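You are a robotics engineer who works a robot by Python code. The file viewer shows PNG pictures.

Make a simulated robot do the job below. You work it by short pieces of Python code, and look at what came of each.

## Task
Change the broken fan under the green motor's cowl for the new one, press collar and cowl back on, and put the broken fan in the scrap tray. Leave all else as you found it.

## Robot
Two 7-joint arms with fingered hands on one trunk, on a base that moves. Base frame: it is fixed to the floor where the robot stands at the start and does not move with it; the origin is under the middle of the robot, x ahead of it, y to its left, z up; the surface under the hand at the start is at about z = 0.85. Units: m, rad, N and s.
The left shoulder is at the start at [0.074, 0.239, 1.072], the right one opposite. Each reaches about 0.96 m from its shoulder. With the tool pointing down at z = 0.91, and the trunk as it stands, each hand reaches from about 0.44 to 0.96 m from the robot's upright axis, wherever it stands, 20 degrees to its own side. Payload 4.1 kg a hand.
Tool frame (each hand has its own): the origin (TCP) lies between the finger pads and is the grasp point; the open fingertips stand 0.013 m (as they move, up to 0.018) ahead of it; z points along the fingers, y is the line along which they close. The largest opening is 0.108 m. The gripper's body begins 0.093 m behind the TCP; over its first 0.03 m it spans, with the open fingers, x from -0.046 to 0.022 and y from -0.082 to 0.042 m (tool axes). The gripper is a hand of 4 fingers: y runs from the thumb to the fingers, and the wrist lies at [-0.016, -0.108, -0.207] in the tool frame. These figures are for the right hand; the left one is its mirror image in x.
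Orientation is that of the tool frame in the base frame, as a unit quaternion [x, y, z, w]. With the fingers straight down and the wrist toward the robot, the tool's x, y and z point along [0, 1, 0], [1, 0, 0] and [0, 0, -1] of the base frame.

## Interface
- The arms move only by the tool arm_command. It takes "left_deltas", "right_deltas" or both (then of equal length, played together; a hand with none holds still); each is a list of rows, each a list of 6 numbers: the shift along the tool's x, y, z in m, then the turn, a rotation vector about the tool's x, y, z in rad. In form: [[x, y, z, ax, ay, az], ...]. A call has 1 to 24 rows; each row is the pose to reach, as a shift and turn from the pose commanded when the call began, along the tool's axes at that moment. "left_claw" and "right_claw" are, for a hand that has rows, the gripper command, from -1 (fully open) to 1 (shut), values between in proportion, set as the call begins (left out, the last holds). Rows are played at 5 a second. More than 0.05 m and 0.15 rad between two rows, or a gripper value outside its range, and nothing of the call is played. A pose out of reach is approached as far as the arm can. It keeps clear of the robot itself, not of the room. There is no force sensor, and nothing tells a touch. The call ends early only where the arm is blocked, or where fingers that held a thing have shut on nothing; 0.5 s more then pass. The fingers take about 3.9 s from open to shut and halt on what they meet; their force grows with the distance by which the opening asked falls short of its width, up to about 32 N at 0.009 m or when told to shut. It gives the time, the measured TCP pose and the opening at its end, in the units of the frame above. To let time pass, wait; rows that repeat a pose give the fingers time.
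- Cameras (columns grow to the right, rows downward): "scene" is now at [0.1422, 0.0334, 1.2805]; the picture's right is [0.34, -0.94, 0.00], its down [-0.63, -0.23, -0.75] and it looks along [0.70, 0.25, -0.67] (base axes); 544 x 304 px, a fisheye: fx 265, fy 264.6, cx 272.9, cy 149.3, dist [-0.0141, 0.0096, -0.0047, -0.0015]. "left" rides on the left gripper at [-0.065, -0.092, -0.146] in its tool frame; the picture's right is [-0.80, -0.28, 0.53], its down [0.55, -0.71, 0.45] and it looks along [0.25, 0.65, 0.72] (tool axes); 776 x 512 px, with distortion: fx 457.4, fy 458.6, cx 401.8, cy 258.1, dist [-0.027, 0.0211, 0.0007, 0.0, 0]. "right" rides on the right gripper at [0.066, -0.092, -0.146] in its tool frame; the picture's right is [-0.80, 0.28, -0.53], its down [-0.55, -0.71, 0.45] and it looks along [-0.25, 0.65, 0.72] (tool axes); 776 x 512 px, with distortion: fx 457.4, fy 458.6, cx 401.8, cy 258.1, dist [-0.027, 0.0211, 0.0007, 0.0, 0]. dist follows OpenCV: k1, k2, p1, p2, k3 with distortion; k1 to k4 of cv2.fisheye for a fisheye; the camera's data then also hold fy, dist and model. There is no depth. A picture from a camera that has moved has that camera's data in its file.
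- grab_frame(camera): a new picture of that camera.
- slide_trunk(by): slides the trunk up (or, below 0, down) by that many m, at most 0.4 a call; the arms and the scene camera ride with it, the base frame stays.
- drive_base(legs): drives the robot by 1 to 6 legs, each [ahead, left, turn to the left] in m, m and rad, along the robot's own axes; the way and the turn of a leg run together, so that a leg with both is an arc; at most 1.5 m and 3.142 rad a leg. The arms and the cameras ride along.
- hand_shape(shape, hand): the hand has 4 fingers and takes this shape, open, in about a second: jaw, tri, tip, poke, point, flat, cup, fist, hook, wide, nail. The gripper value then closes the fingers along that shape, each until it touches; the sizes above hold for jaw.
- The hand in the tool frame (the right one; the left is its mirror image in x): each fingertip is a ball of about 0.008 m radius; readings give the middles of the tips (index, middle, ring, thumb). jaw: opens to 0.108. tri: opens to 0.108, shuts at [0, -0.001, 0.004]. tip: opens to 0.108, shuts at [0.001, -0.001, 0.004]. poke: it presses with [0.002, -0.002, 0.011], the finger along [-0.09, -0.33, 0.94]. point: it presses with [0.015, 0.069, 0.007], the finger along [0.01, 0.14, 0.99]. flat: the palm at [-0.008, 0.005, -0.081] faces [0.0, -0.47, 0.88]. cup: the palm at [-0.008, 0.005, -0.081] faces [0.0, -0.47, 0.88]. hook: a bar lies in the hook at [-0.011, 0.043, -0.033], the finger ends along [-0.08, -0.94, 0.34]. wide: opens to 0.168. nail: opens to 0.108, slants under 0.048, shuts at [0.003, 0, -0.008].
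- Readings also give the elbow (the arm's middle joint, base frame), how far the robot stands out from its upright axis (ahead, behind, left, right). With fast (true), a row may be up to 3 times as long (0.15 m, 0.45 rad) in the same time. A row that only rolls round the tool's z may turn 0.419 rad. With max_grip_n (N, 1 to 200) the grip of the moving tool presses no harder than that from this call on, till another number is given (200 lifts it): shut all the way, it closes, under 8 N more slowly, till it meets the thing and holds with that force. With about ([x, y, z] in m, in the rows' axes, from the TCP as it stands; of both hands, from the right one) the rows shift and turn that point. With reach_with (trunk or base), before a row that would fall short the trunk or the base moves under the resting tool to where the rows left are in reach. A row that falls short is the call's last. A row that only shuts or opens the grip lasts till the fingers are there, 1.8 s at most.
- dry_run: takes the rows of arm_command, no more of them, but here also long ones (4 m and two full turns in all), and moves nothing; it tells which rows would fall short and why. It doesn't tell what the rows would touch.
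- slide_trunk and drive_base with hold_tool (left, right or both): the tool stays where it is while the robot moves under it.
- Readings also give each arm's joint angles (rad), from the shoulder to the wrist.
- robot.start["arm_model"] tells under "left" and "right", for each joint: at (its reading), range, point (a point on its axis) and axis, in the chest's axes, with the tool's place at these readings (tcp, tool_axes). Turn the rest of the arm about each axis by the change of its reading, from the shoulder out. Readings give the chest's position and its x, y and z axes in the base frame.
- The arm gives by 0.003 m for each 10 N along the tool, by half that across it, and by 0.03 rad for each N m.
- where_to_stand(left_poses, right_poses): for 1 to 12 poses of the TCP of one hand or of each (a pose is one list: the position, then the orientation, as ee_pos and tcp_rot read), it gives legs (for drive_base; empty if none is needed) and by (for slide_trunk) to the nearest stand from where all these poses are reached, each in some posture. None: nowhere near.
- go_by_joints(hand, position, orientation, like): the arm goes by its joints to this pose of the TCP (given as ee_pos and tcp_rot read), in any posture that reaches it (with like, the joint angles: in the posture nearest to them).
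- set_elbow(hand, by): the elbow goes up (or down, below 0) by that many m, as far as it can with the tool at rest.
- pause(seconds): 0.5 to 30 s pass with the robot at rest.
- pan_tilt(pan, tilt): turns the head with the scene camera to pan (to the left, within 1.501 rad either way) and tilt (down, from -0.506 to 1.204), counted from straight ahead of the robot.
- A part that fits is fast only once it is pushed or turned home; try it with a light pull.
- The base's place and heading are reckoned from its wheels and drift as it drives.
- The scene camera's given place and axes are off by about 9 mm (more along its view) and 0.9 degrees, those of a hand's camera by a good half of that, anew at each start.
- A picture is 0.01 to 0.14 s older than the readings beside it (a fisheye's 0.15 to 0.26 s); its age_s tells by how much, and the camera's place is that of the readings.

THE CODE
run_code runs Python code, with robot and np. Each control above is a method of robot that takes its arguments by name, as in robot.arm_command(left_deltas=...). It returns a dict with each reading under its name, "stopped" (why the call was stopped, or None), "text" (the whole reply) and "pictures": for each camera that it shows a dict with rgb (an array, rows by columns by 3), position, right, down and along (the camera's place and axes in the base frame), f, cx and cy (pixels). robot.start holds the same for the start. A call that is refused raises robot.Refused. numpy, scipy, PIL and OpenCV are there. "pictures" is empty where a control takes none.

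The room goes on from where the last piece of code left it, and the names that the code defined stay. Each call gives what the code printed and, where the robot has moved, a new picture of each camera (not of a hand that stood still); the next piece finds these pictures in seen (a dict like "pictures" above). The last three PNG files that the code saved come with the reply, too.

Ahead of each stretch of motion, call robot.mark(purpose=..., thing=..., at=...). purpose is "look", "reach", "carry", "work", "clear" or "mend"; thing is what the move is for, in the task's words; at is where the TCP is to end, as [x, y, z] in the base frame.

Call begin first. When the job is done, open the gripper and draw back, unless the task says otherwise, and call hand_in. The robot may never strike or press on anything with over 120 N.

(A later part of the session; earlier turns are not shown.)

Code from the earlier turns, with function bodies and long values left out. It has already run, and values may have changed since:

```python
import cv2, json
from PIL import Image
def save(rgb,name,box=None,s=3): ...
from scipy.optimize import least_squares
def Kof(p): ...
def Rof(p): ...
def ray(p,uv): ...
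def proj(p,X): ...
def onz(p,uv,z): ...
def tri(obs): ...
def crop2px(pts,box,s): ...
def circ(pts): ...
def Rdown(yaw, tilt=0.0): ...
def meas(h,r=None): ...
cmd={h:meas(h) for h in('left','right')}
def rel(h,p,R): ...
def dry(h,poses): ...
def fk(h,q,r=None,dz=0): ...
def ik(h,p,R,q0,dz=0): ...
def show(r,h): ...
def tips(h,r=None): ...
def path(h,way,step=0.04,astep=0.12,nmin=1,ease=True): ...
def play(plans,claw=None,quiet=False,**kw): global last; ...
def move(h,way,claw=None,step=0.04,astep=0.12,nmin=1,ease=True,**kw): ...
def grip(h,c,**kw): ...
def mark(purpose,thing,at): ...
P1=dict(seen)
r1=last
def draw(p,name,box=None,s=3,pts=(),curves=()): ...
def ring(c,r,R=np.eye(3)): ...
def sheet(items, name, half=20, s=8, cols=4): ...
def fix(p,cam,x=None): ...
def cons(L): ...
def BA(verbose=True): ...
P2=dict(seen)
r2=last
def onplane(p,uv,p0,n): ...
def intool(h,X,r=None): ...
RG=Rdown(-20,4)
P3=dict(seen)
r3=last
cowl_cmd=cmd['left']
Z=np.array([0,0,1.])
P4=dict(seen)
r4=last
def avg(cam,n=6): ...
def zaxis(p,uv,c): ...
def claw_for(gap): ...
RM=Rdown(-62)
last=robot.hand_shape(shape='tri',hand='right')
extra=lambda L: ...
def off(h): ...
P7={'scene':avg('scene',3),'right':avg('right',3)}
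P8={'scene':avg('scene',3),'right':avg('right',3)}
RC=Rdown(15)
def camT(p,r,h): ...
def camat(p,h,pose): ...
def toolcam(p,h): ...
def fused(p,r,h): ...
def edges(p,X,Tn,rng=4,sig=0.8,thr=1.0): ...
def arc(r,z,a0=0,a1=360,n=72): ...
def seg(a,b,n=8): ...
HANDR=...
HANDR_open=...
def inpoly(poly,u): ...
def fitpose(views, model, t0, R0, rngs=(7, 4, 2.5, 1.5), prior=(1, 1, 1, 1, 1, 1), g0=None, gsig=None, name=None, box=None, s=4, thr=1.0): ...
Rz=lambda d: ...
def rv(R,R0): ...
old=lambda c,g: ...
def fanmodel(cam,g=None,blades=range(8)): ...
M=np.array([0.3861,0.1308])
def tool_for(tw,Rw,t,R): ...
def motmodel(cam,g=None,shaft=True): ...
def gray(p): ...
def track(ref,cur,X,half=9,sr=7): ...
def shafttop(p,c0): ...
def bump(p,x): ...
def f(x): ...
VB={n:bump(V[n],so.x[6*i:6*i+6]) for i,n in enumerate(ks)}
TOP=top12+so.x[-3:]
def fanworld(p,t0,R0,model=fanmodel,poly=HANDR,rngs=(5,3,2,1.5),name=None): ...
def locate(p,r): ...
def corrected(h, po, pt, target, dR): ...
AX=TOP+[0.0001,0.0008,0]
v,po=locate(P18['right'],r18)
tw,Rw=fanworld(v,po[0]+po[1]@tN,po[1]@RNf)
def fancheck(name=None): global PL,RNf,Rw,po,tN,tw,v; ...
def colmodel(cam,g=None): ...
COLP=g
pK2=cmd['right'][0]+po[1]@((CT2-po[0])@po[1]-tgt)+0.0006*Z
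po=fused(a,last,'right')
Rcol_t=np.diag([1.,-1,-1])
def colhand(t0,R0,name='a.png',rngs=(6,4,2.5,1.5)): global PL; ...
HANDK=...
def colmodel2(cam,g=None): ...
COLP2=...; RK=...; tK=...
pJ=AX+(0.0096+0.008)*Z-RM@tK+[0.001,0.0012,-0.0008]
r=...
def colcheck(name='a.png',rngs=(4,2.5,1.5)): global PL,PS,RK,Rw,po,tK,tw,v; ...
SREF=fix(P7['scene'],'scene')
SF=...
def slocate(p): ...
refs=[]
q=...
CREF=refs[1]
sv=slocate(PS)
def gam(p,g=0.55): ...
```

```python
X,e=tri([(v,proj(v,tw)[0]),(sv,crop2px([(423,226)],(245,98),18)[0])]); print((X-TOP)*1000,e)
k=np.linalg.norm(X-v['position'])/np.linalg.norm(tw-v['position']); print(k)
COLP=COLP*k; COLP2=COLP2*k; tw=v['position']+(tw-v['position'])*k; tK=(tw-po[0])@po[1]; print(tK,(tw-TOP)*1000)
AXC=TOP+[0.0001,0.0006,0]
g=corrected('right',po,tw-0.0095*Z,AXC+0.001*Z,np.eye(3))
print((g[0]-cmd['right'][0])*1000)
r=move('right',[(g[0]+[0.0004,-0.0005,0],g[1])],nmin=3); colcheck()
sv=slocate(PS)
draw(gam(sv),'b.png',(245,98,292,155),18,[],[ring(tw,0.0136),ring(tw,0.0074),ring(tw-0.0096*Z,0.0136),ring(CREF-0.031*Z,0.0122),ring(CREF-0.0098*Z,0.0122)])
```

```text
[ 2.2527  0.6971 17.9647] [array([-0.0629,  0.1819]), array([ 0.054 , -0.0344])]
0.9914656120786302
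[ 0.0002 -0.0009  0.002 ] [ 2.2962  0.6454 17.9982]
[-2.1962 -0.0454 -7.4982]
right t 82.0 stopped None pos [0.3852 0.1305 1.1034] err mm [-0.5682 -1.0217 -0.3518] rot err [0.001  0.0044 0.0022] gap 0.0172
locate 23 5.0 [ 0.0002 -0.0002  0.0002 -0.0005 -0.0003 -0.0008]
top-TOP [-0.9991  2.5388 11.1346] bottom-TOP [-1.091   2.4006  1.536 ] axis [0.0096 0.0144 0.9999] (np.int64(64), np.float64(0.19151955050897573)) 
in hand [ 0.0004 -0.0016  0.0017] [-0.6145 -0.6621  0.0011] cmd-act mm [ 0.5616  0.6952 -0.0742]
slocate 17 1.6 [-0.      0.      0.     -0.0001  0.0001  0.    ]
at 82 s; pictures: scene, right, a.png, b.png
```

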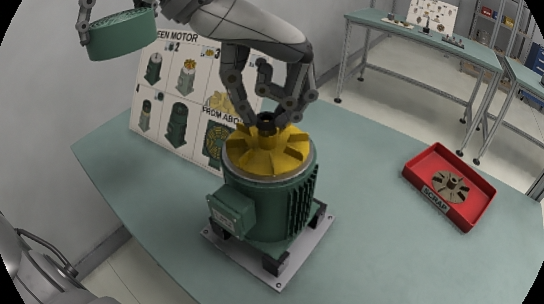

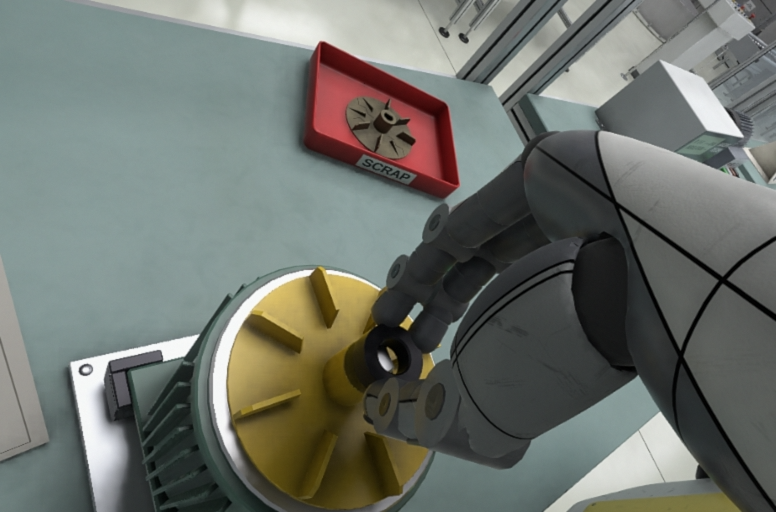

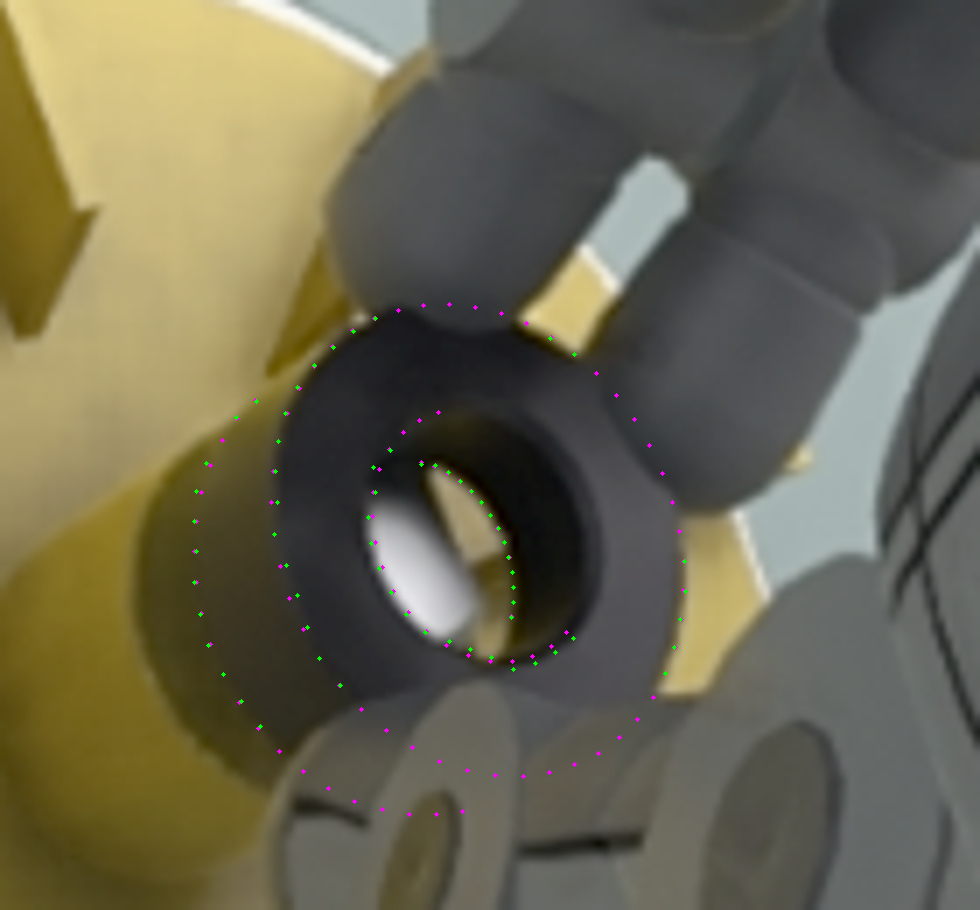

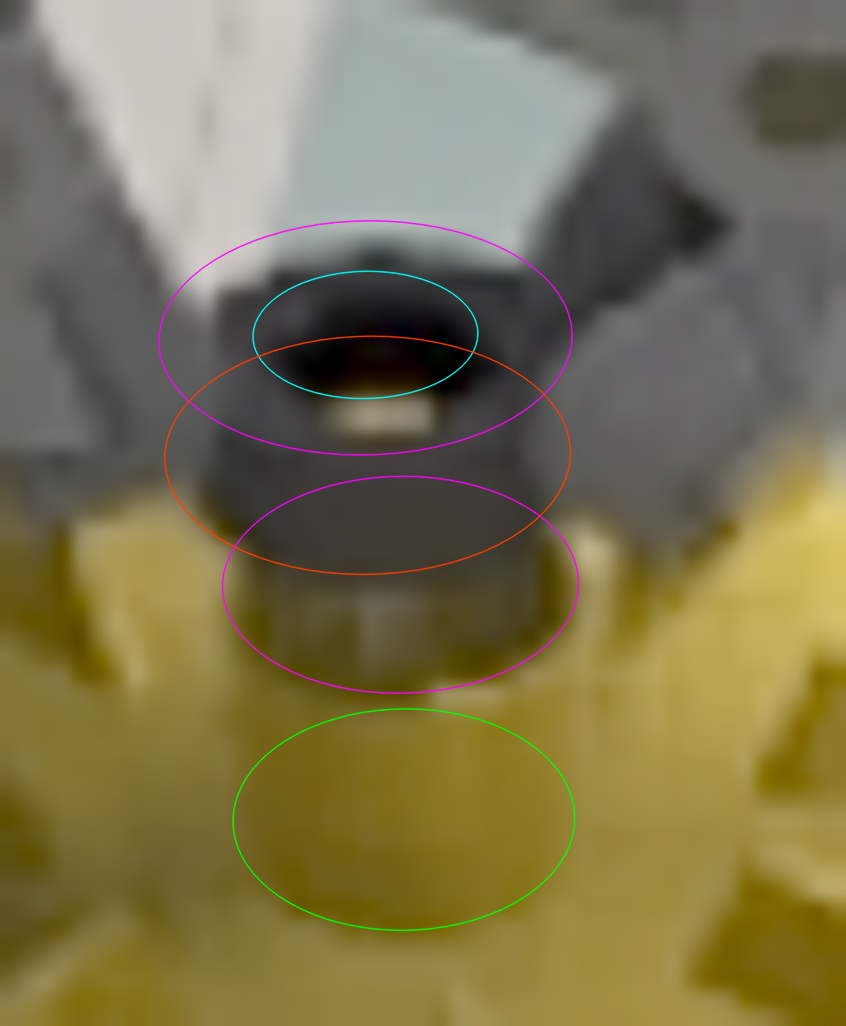

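```python
COLP=COLP/k*0.998; COLP2=COLP2/k*0.998
tK=np.array([-0.0002,-0.0007,0.003])
r=move('right',[(cmd['right'][0]+[0.0011,-0.0009,-0.0006],cmd['right'][1])],nmin=2); colcheck()
sv=slocate(PS)
draw(gam(sv),'b.png',(245,98,292,155),18,[],[ring(tw,0.0136),ring(tw,0.0074),ring(tw-0.0096*Z,0.0136),ring(CREF-0.031*Z,0.0122),ring(CREF-0.0098*Z,0.0122)])
```

```text
right t 82.8 stopped None pos [0.3851 0.13   1.1032] err mm [-1.7682 -0.6217  0.0482] rot err [0.0029 0.0048 0.0022] gap 0.018
locate 23 7.2 [ 0.0004 -0.0004  0.0001 -0.001   0.0001 -0.0006]
top-TOP [-0.1054  0.6029  9.5499] bottom-TOP [-0.2992  0.545  -0.0479] axis [0.0202 0.006  0.9998] (np.int64(62), np.float64(0.22756081040152448)) 
in hand [-0.     -0.0008  0.0027] [ 0.0886 -0.9754 -0.0063] cmd-act mm [ 0.7563  0.7983 -0.1683]
slocate 17 1.5 [-0.      0.0001  0.0001 -0.0001  0.0001 -0.    ]
at 83 s; pictures: scene, a.png, b.png
```

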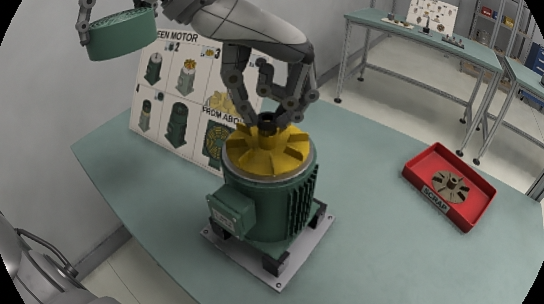

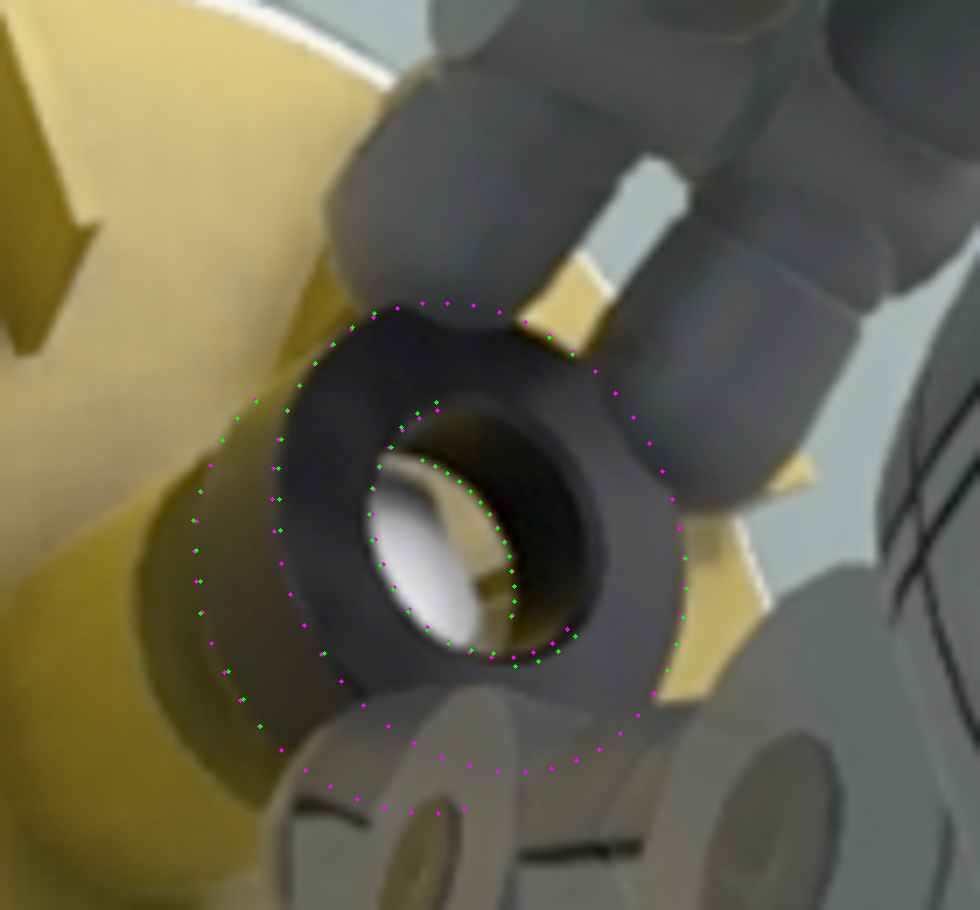

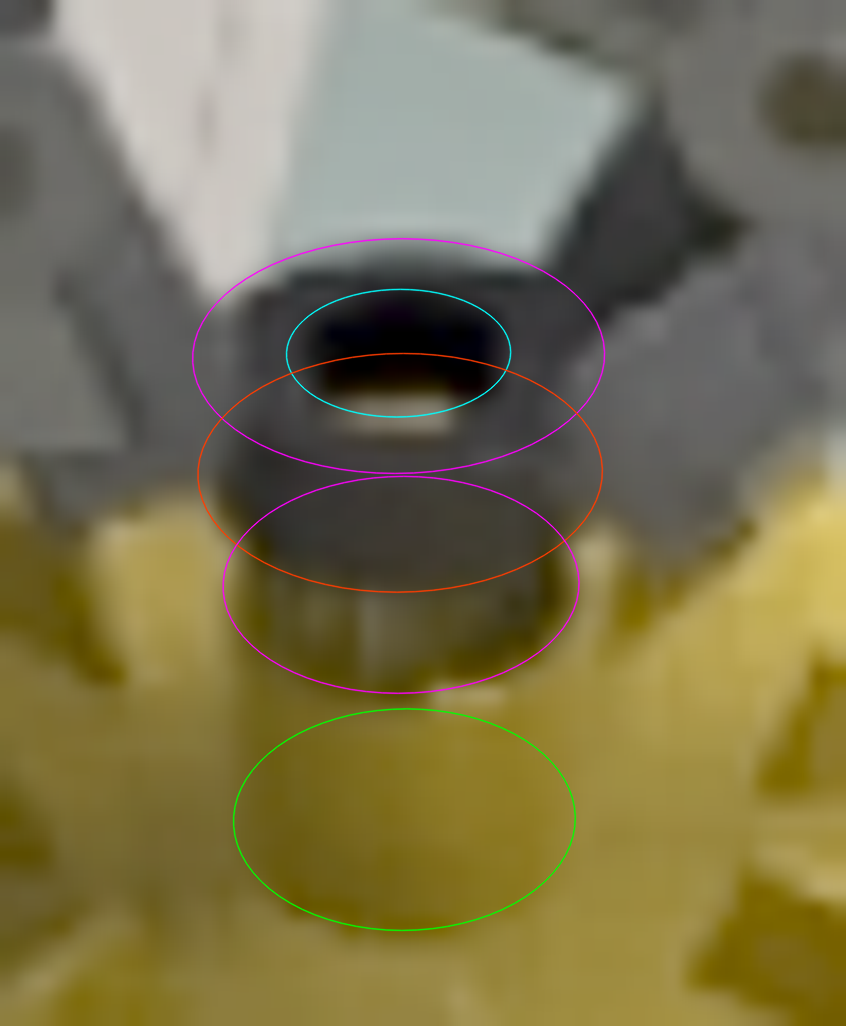

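```python
mark('work','collar',cmd['right'][0]-0.0096*Z)
r=move('right',[(cmd['right'][0]+[0.0002,0,-0.0055],cmd['right'][1])],step=0.002); colcheck()
```

```text
right t 84.2 stopped None pos [0.386  0.1305 1.0988] err mm [-1.0682 -0.1217  1.1482] rot err [0.001  0.0044 0.0022] gap 0.0178
locate 23 5.0 [ 0.0003  0.      0.0002 -0.0009 -0.0002 -0.0004]
top-TOP [-0.1395  1.4333  5.639 ] bottom-TOP [-0.2862  1.2822 -3.9587] axis [0.0153 0.0157 0.9998] (np.int64(58), np.float64(0.3045970585461958)) 
in hand [ 0.0002 -0.0013  0.0022] [-0.5059 -0.9959  0.0009] cmd-act mm [ 0.9271  0.5248 -1.2706]
at 84 s; pictures: scene, right, a.png
```

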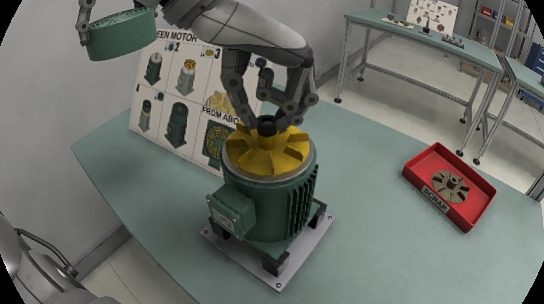

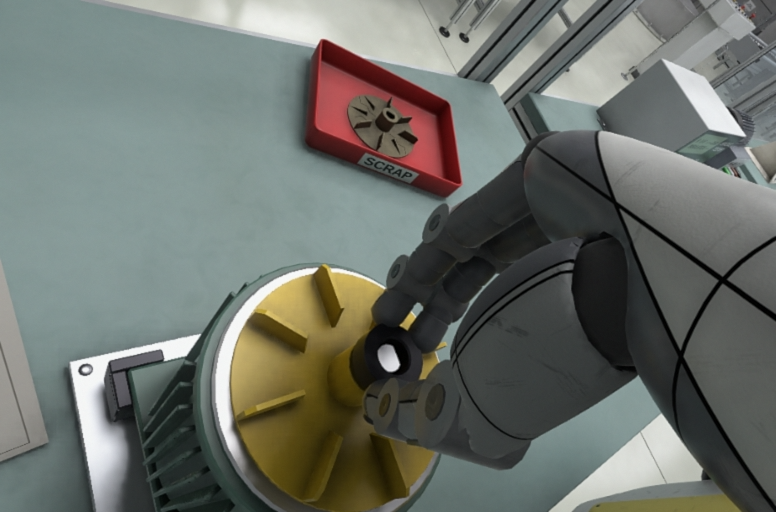

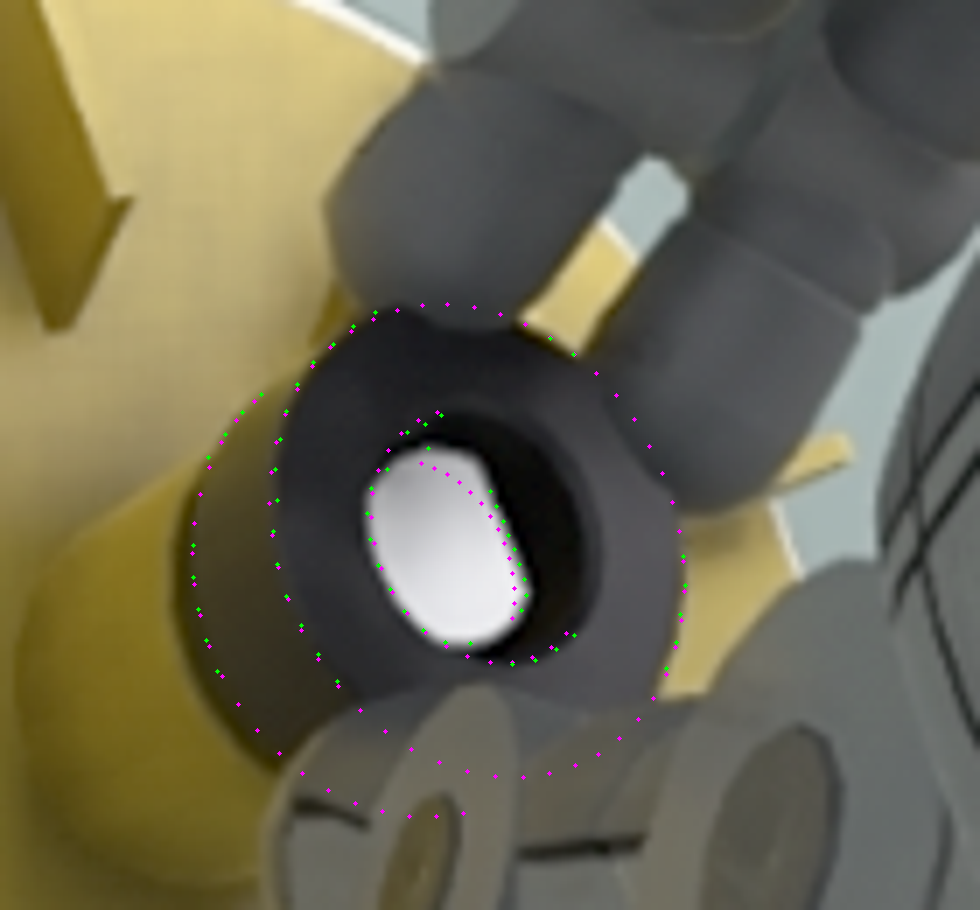

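```python
c_half=cmd['right']
r=play({'right':[c_half,c_half]+path('right',[(c_half[0]-0.011*Z,c_half[1])],step=0.002)},{'right':1.0},max_grip_n=28); print(r['right_fingertips'])
colmodel2_=colmodel2; colmodel2=lambda c,g=None:colmodel(c)
colcheck()
save(gam(P8['right'],0.65)['rgb'],'b.png',(325,280,465,410),7)
```

```text
right t 86.5 stopped None pos [0.3868 0.1297 1.0926] err mm [-0.2682 -0.9217  5.9482] rot err [0.0015 0.0024 0.0022] gap 0.0165
[[0.0103, 0.0148, 0.0035], [-0.0104, 0.014, 0.0045], [-0.0268, -0.0047, -0.0715], [-0.0012, -0.0185, 0.0033]]
locate 23 6.1 [-0.0001  0.0007 -0.0006  0.0014 -0.     -0.0004]
top-TOP [ 0.109   0.1695 -0.6977] bottom-TOP [  0.0274  -0.0685 -10.2944] axis [0.0085 0.0248 0.9997] (np.int64(44), np.float64(0.14169742132298802)) 
in hand [-0.001   0.0004  0.0018] [-1.1391 -1.037   0.007 ] cmd-act mm [ 0.4904 -0.2181 -5.4864]
at 86 s; pictures: scene, right, a.png, b.png
```

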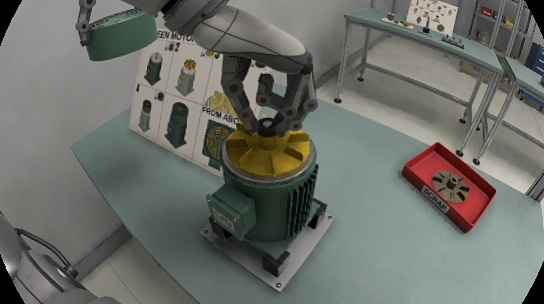

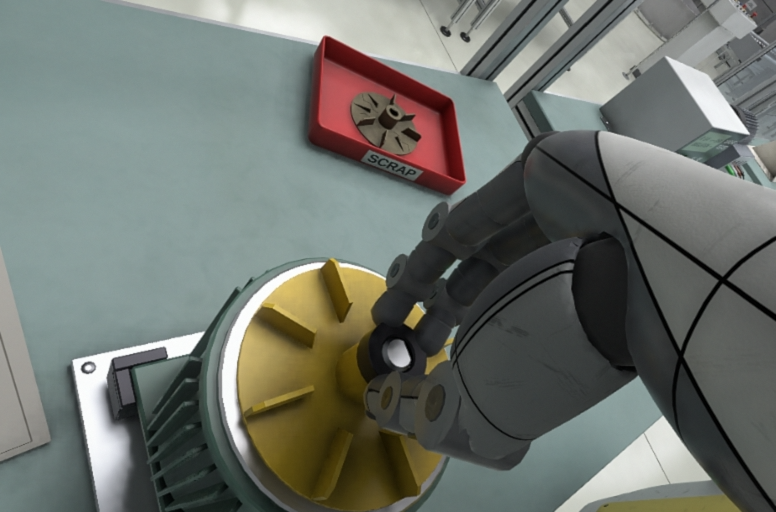

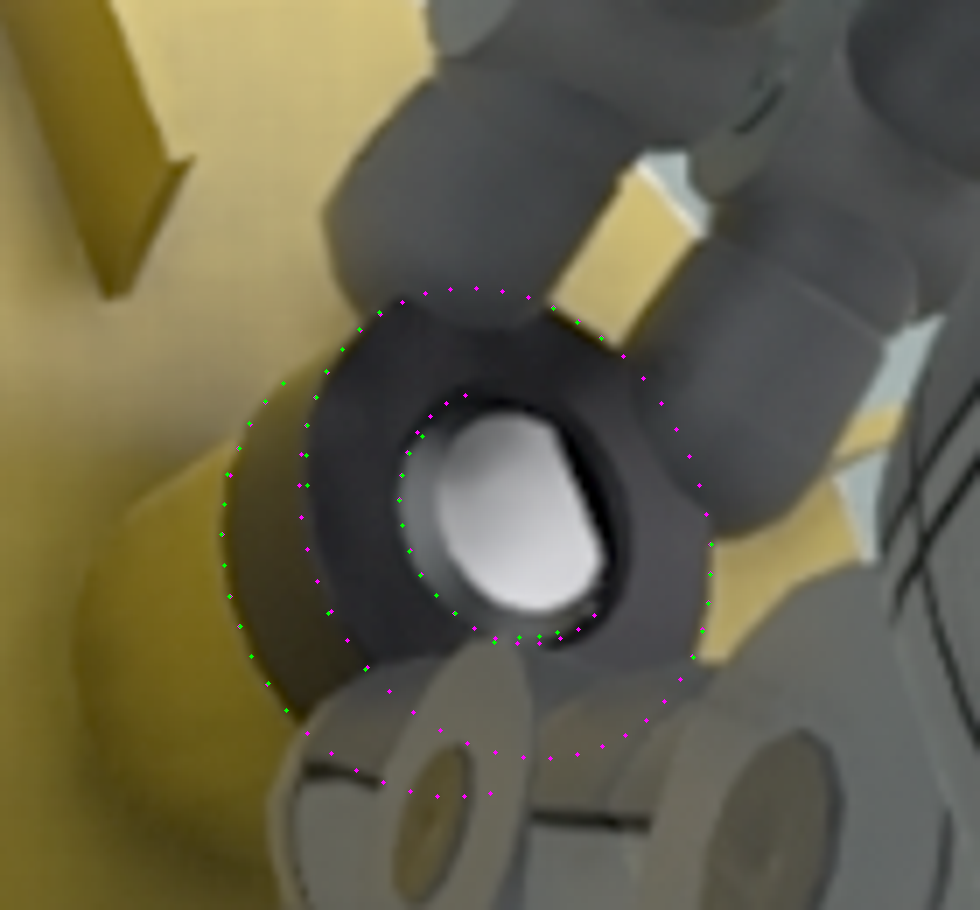

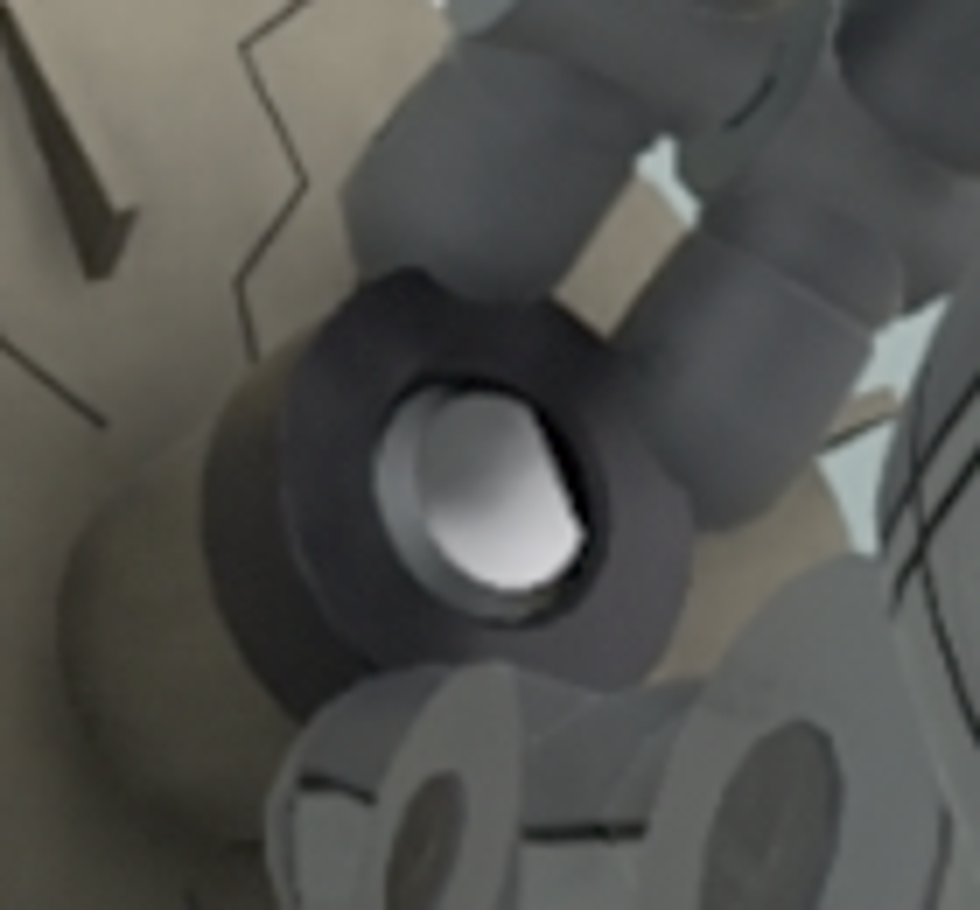

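```python
c_press=cmd['right']; P20={'right':PL}
mark('work','collar',c_press[0]+0.009*Z)
n=(c_press[0]+0.0045*Z,c_press[1])
r=play({'right':[(c_press[0]+0.003*Z,c_press[1]),n,n,n]+[(n[0]+0.001*i*Z,n[1]) for i in range(1,6)]},{'right':1.0},max_grip_n=2); print(r['right_fingertips'])
tK=tK+[0,0,0.003]
colcheck(rngs=(6,4,2.5,1.5))
```

```text
right t 88.8 stopped None pos [0.3861 0.1296 1.0963] err mm [-0.9682 -1.0217  0.1482] rot err [0.0029 0.0048 0.0022] gap 0.019
[[0.0101, 0.0176, 0.005], [-0.0091, 0.0152, 0.0042], [-0.0276, -0.0062, -0.0646], [-0.0017, -0.0201, 0.0033]]
locate 23 6.9 [ 0.0003  0.0001  0.0003 -0.0019 -0.0002 -0.0006]
top-TOP [0.0924 0.8525 0.4139] bottom-TOP [ 0.0353  0.8462 -9.186 ] axis [0.0059 0.0007 1.    ] (np.int64(53), np.float64(0.16164171712691688)) 
in hand [-0.0001 -0.0011  0.0059] [-0.0232 -0.1115 -0.0004] cmd-act mm [ 0.5284  0.7611 -1.2006]
at 89 s; pictures: scene, right, a.png
```

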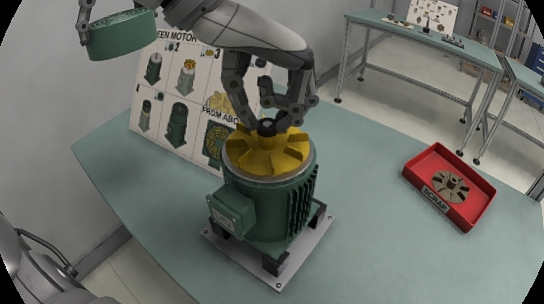

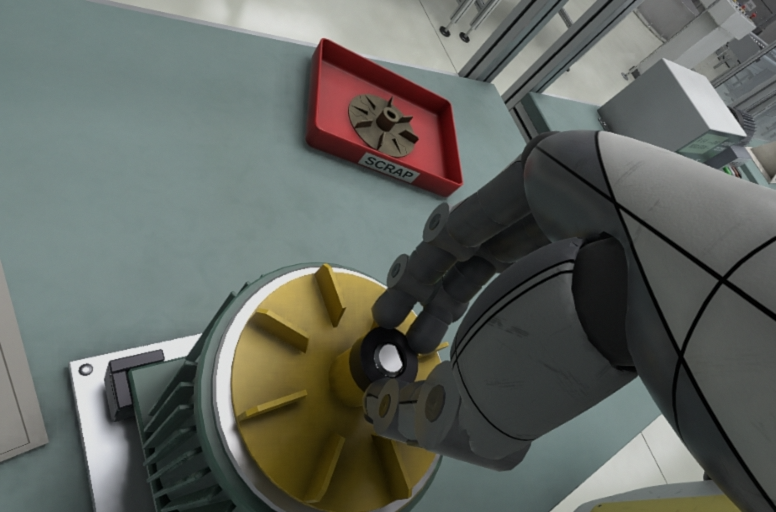

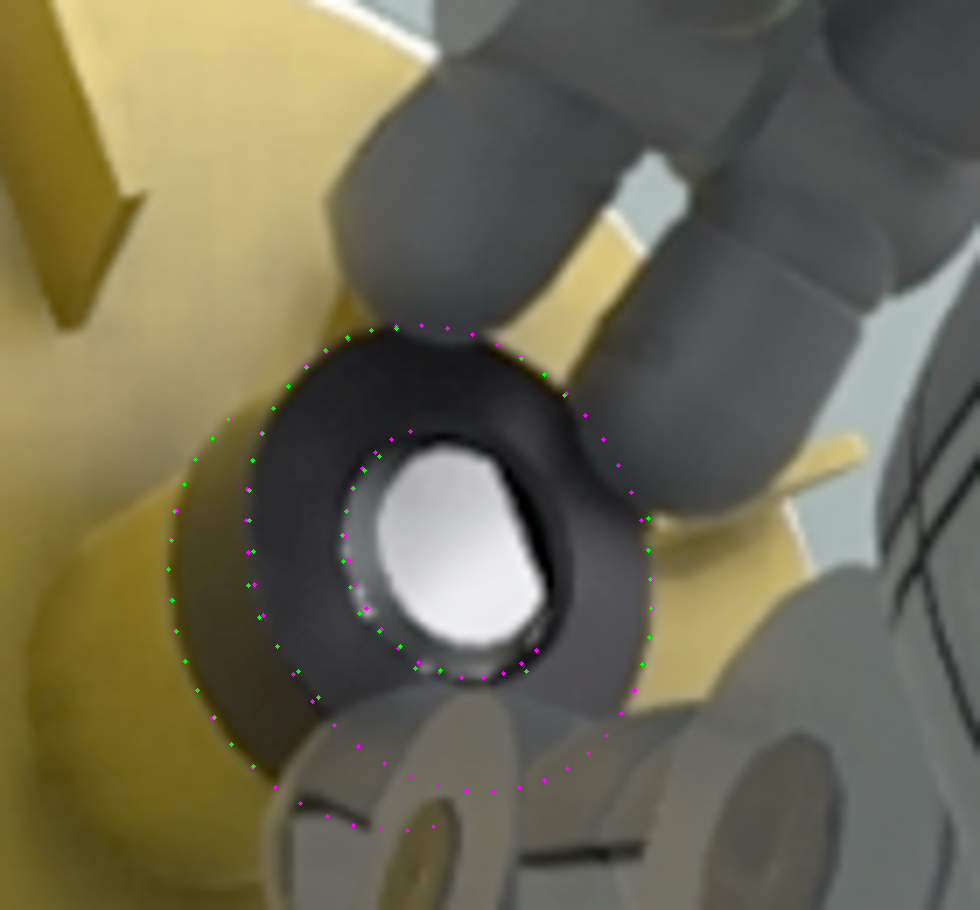

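```python
for n,vv,poly in [(6,VB[6],HANDR_open),(7,VB[7],HANDR_open),('now',v,HANDK)]:
    t,_,_,q=fitpose([(vv,poly)],colmodel,CREF.copy(),np.eye(3),rngs=(3,2,1.5),prior=(1,1,1e-6,1e-5,1e-5,1e-5),thr=0.5)
    s,_,_,q2=fitpose([(vv,None)],lambda c,g:arc(0.0057,0,-107+65,-107+295,30),TOP.copy(),np.eye(3),rngs=(3,2,1.5),prior=(1,1,1e-6,1e-6,1e-6,1e-6))
    print(n,'collar-shaft (mm, at equal height)',(t-s)*1000,q,q2)
fanworld(v,TOP-0.0098*Z,Rz(-106.5),poly=HANDK)
P21={'left':avg('left',5)}; r21=last; show(last,'left'); print(last['left_fingertips'])
save(P3['left']['rgb'],'a.png',(230,170,600,512),3); save(P21['left']['rgb'],'b.png',(230,170,600,512),3)
```

```text
6 collar-shaft (mm, at equal height) [0.0924 0.3494 0.0026] (np.int64(68), np.float64(0.1717334637778432)) (np.int64(30), np.float64(0.046236928251040726))
7 collar-shaft (mm, at equal height) [0.1081 0.7362 0.0026] (np.int64(66), np.float64(0.3281374835194859)) (np.int64(30), np.float64(0.08909177206923494))
now collar-shaft (mm, at equal height) [0.0673 0.5452 0.0026] (np.int64(52), np.float64(0.12939299316596078)) (np.int64(30), np.float64(0.10494198524942826))
hubtop-TOP [ 0.1231  1.2733 -9.9001] bottom-TOP [  0.106    1.4125 -32.8996] rot [0.3469 0.042  0.1571] (np.int64(165), np.float64(0.15929751454011778))
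left t 88.8 stopped None pos [0.4183 0.3985 1.2006] err mm [-1.7 -1.5  0.6] rot err [-0.0017 -0.0004 -0.0004] gap 0.1296
[[-0.0088, 0.0726, -0.0047], [0.0097, 0.0758, -0.0055], [0.0272, 0.0726, -0.0059], [0.0065, -0.0579, 0.0007]]
at 89 s; pictures: a.png, b.png
```

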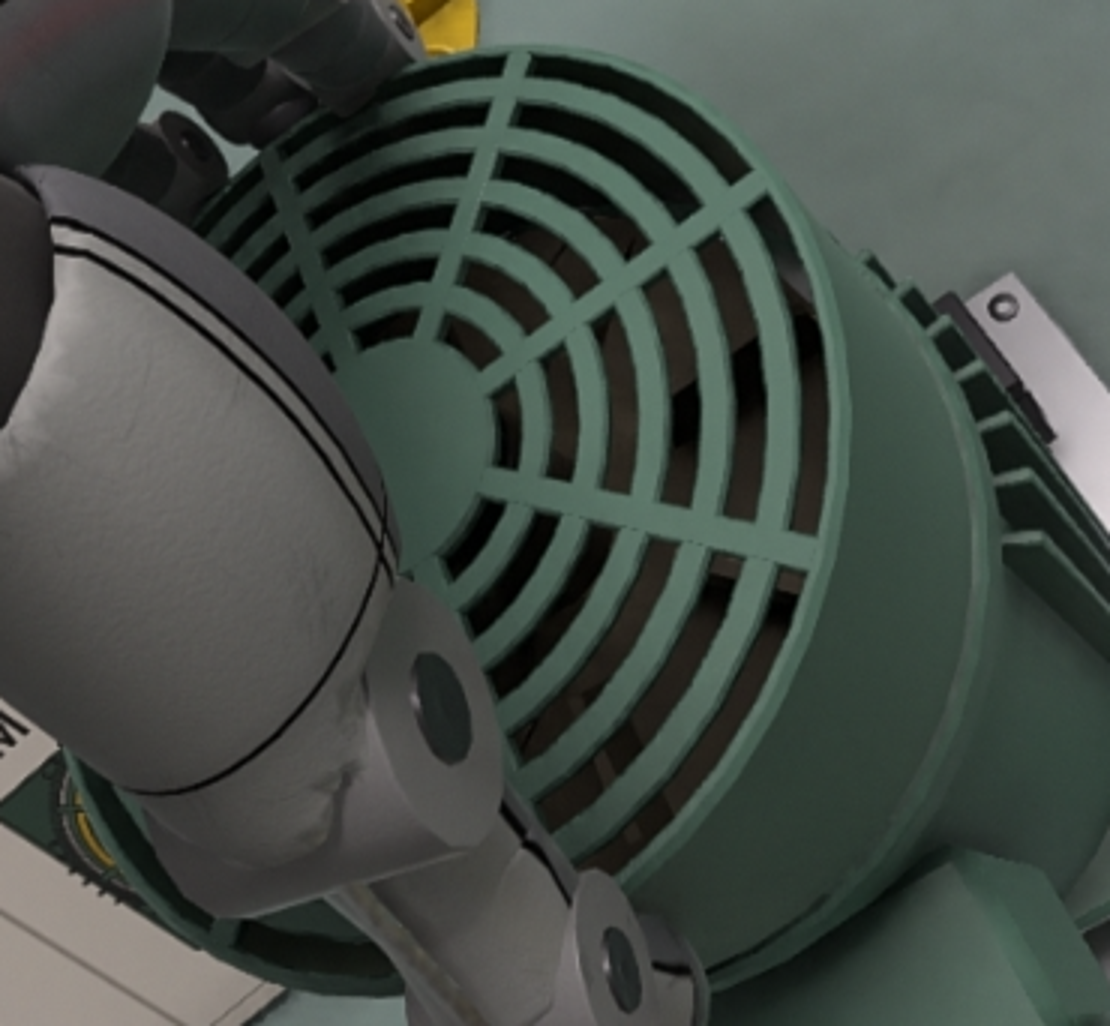

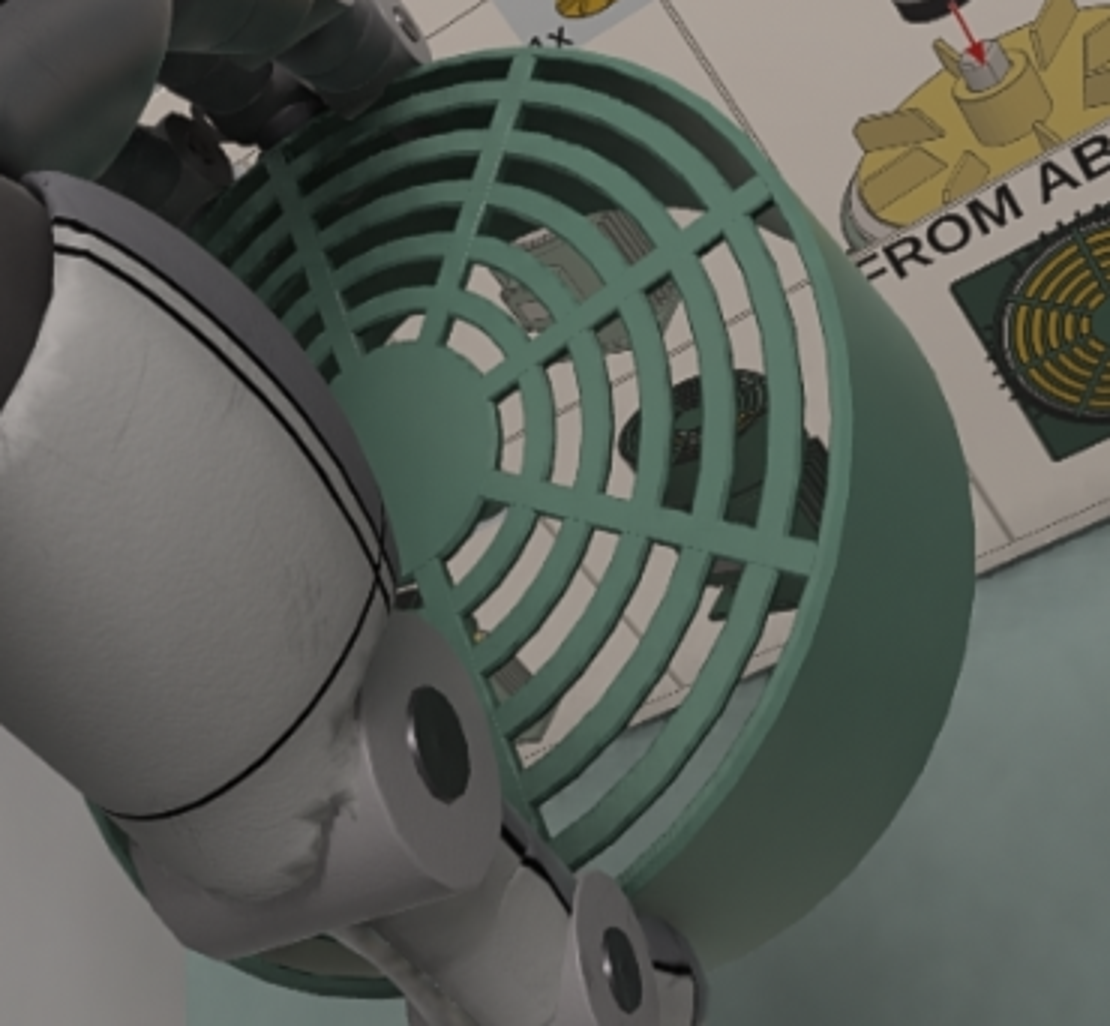

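```python
pR=np.array([0.52,-0.17,1.17])
mark('clear','collar',pR)
c=cmd['right']
r=grip('right',claw_for(0.036),max_grip_n=200)
r=move('right',[(c[0]+0.025*Z,c[1]),(c[0]+[0.02,-0.04,0.06],Rdown(-55)),(pR,Rdown(0))],claw=-1.0)
mark('carry','cowl',cowl_cmd[0])
r=move('left',[(cowl_cmd[0]+[0.008,0.06,0.105],RG),(cowl_cmd[0]+[0,0.004,0.082],RG),(cowl_cmd[0]+0.055*Z,RG)],step=0.03)
P22={'scene':avg('scene',4),'left':avg('left',4)}; r22=last
print(fused(P22['left'],r22,'left')[0]-fused(P3['left'],r3,'left')[0],fused(P4['left'],r4,'left')[0]-fused(P3['left'],r3,'left')[0],r['left_joint angles'],r4['left_joint angles'])
```

```text
right t 90.2 stopped None pos [0.3859 0.1298 1.0963] err mm [-1.1682 -0.8217  0.1482] rot err [0.0029 0.0048 0.0022] gap 0.0374
right t 93.2 stopped None pos [ 0.5179 -0.1711  1.1704] err mm [-2.1 -1.1  0.4] rot err [ 0.     -0.0028  0.    ] gap 0.106
left t 96.8 stopped None pos [0.3733 0.1265 1.1384] err mm [-2.541  -1.3659  0.8018] rot err [-0.0005  0.0021 -0.0007] gap 0.1298
[-0.0023 -0.      0.0554] [-0.0002  0.0006  0.0246] [-0.195, 2.452, 0.888, 2.108, -0.932, 1.03, -2.431] [-0.22, 2.457, 0.866, 2.176, -0.993, 0.956, -2.377]
at 97 s; pictures: scene, right, left
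```

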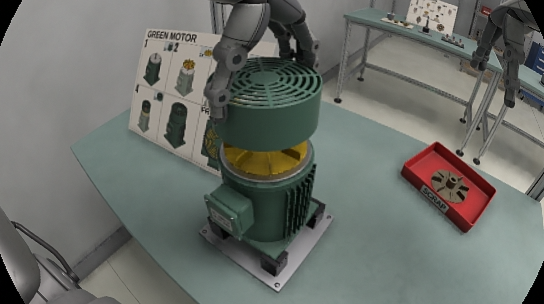

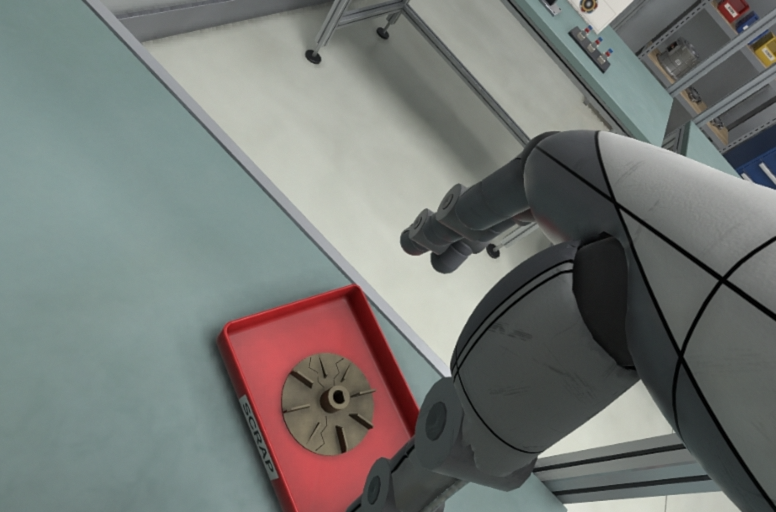

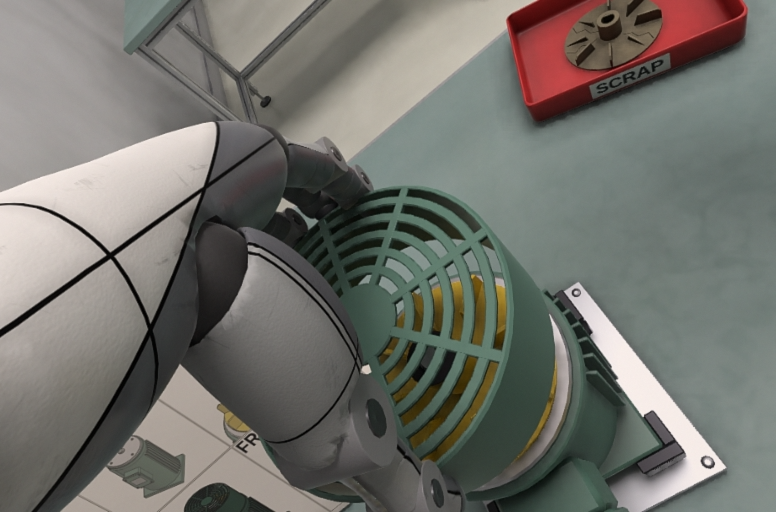

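```python
VL={n:camat(p['left'],'left',fused(p['left'],r,'left')) for n,p,r in [(3,P3,r3),(4,P4,r4),(2,P2,r2),(1,P1,r1),(22,P22,r22)]}
FLs=[((564,272),0.861),((712,459),0.861),((734,467),0.86),((568,261),0.86),((648,402),0.895),((678,440),0.895),((636,471),0.88),((580,317),0.862),((548,268),0.895),
((576,348),1.035),((572,327),1.035),((565,309),1.035),((556,292),1.035),((545,277),1.035),((533,265),1.035),((520,255),1.035),((550,454),1.0),((522,88),0.855),((515,68),0.88),((581,56),0.87),((668,12),0.875),((259,96),0.008),((113,41),0.85)]
FL=np.array([onz(VL[3],uv,z)[0] for uv,z in FLs]); kl=list(VL); TRL={n:track(VL[3],VL[n],FL,half=7) for n in kl}
def f(x):
    X=FL+x[6*len(kl):].reshape(-1,3); o=[]
    for i,n in enumerate(kl):
        p=bump(VL[n],x[6*i:6*i+6]); ok=TRL[n][:,2]>0.85
        r=((proj(p,X)-TRL[n][:,:2])[ok]).ravel()/0.3; o.append(np.sign(r)*np.sqrt(2*np.log1p(r*r/2)))
        o.append(x[6*i:6*i+6]/[.0006,.0006,.0006,.002,.002,.002])
    o.append((X-FL)[:,2]/0.008); return np.concatenate(o)
so=least_squares(f,np.zeros(6*len(kl)+FL.size),x_scale=0.001,max_nfev=30)
VLB={n:bump(VL[n],so.x[6*i:6*i+6]) for i,n in enumerate(kl)}; FLB=FL+so.x[6*len(kl):].reshape(-1,3)
print(so.cost,len(so.fun),[int((TRL[n][:,2]>0.85).sum()) for n in kl]); print(so.x[:6*len(kl)].reshape(-1,6))
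CT0=onz(VLB[1],(437.8,383),1.1)[0]; print(CT0)
# top view of the grille
xs=np.linspace(-0.07,0.07,1121); G=np.stack(np.meshgrid(xs,xs),-1).reshape(-1,2); 
cc=(np.c_[G+CT0[:2],np.full(len(G),1.1)]-VLB[1]['position'])@Rof(VLB[1]); xn=cc[:,:2]/cc[:,2:]; r2_=(xn**2).sum(1,keepdims=True); uv=xn*(1-0.027*r2_+0.0211*r2_**2)*[457.4,458.6]+[401.8,258.1]
Image.fromarray(cv2.remap(np.asarray(P1['left']['rgb']),uv[:,0].reshape(1121,1121).astype(np.float32),uv[:,1].reshape(1121,1121).astype(np.float32),cv2.INTER_CUBIC)).save('a.png')
```

```text
23.862156952926664 257 [22, 23, 21, 16, 20]
[[-0.0002 -0.0001  0.0002 -0.0005 -0.0005  0.0001]
 [-0.0008  0.0002 -0.0006  0.0006  0.0001 -0.0009]
 [ 0.0005 -0.0005  0.0003  0.0015  0.0002  0.0012]
 [-0.0001  0.0005  0.0003 -0.0001 -0.0001 -0.0004]
 [ 0.0007 -0.0002 -0.0001 -0.0011 -0.0004  0.0001]]
[0.386  0.1307 1.1   ]
at 97 s; pictures: a.png
```

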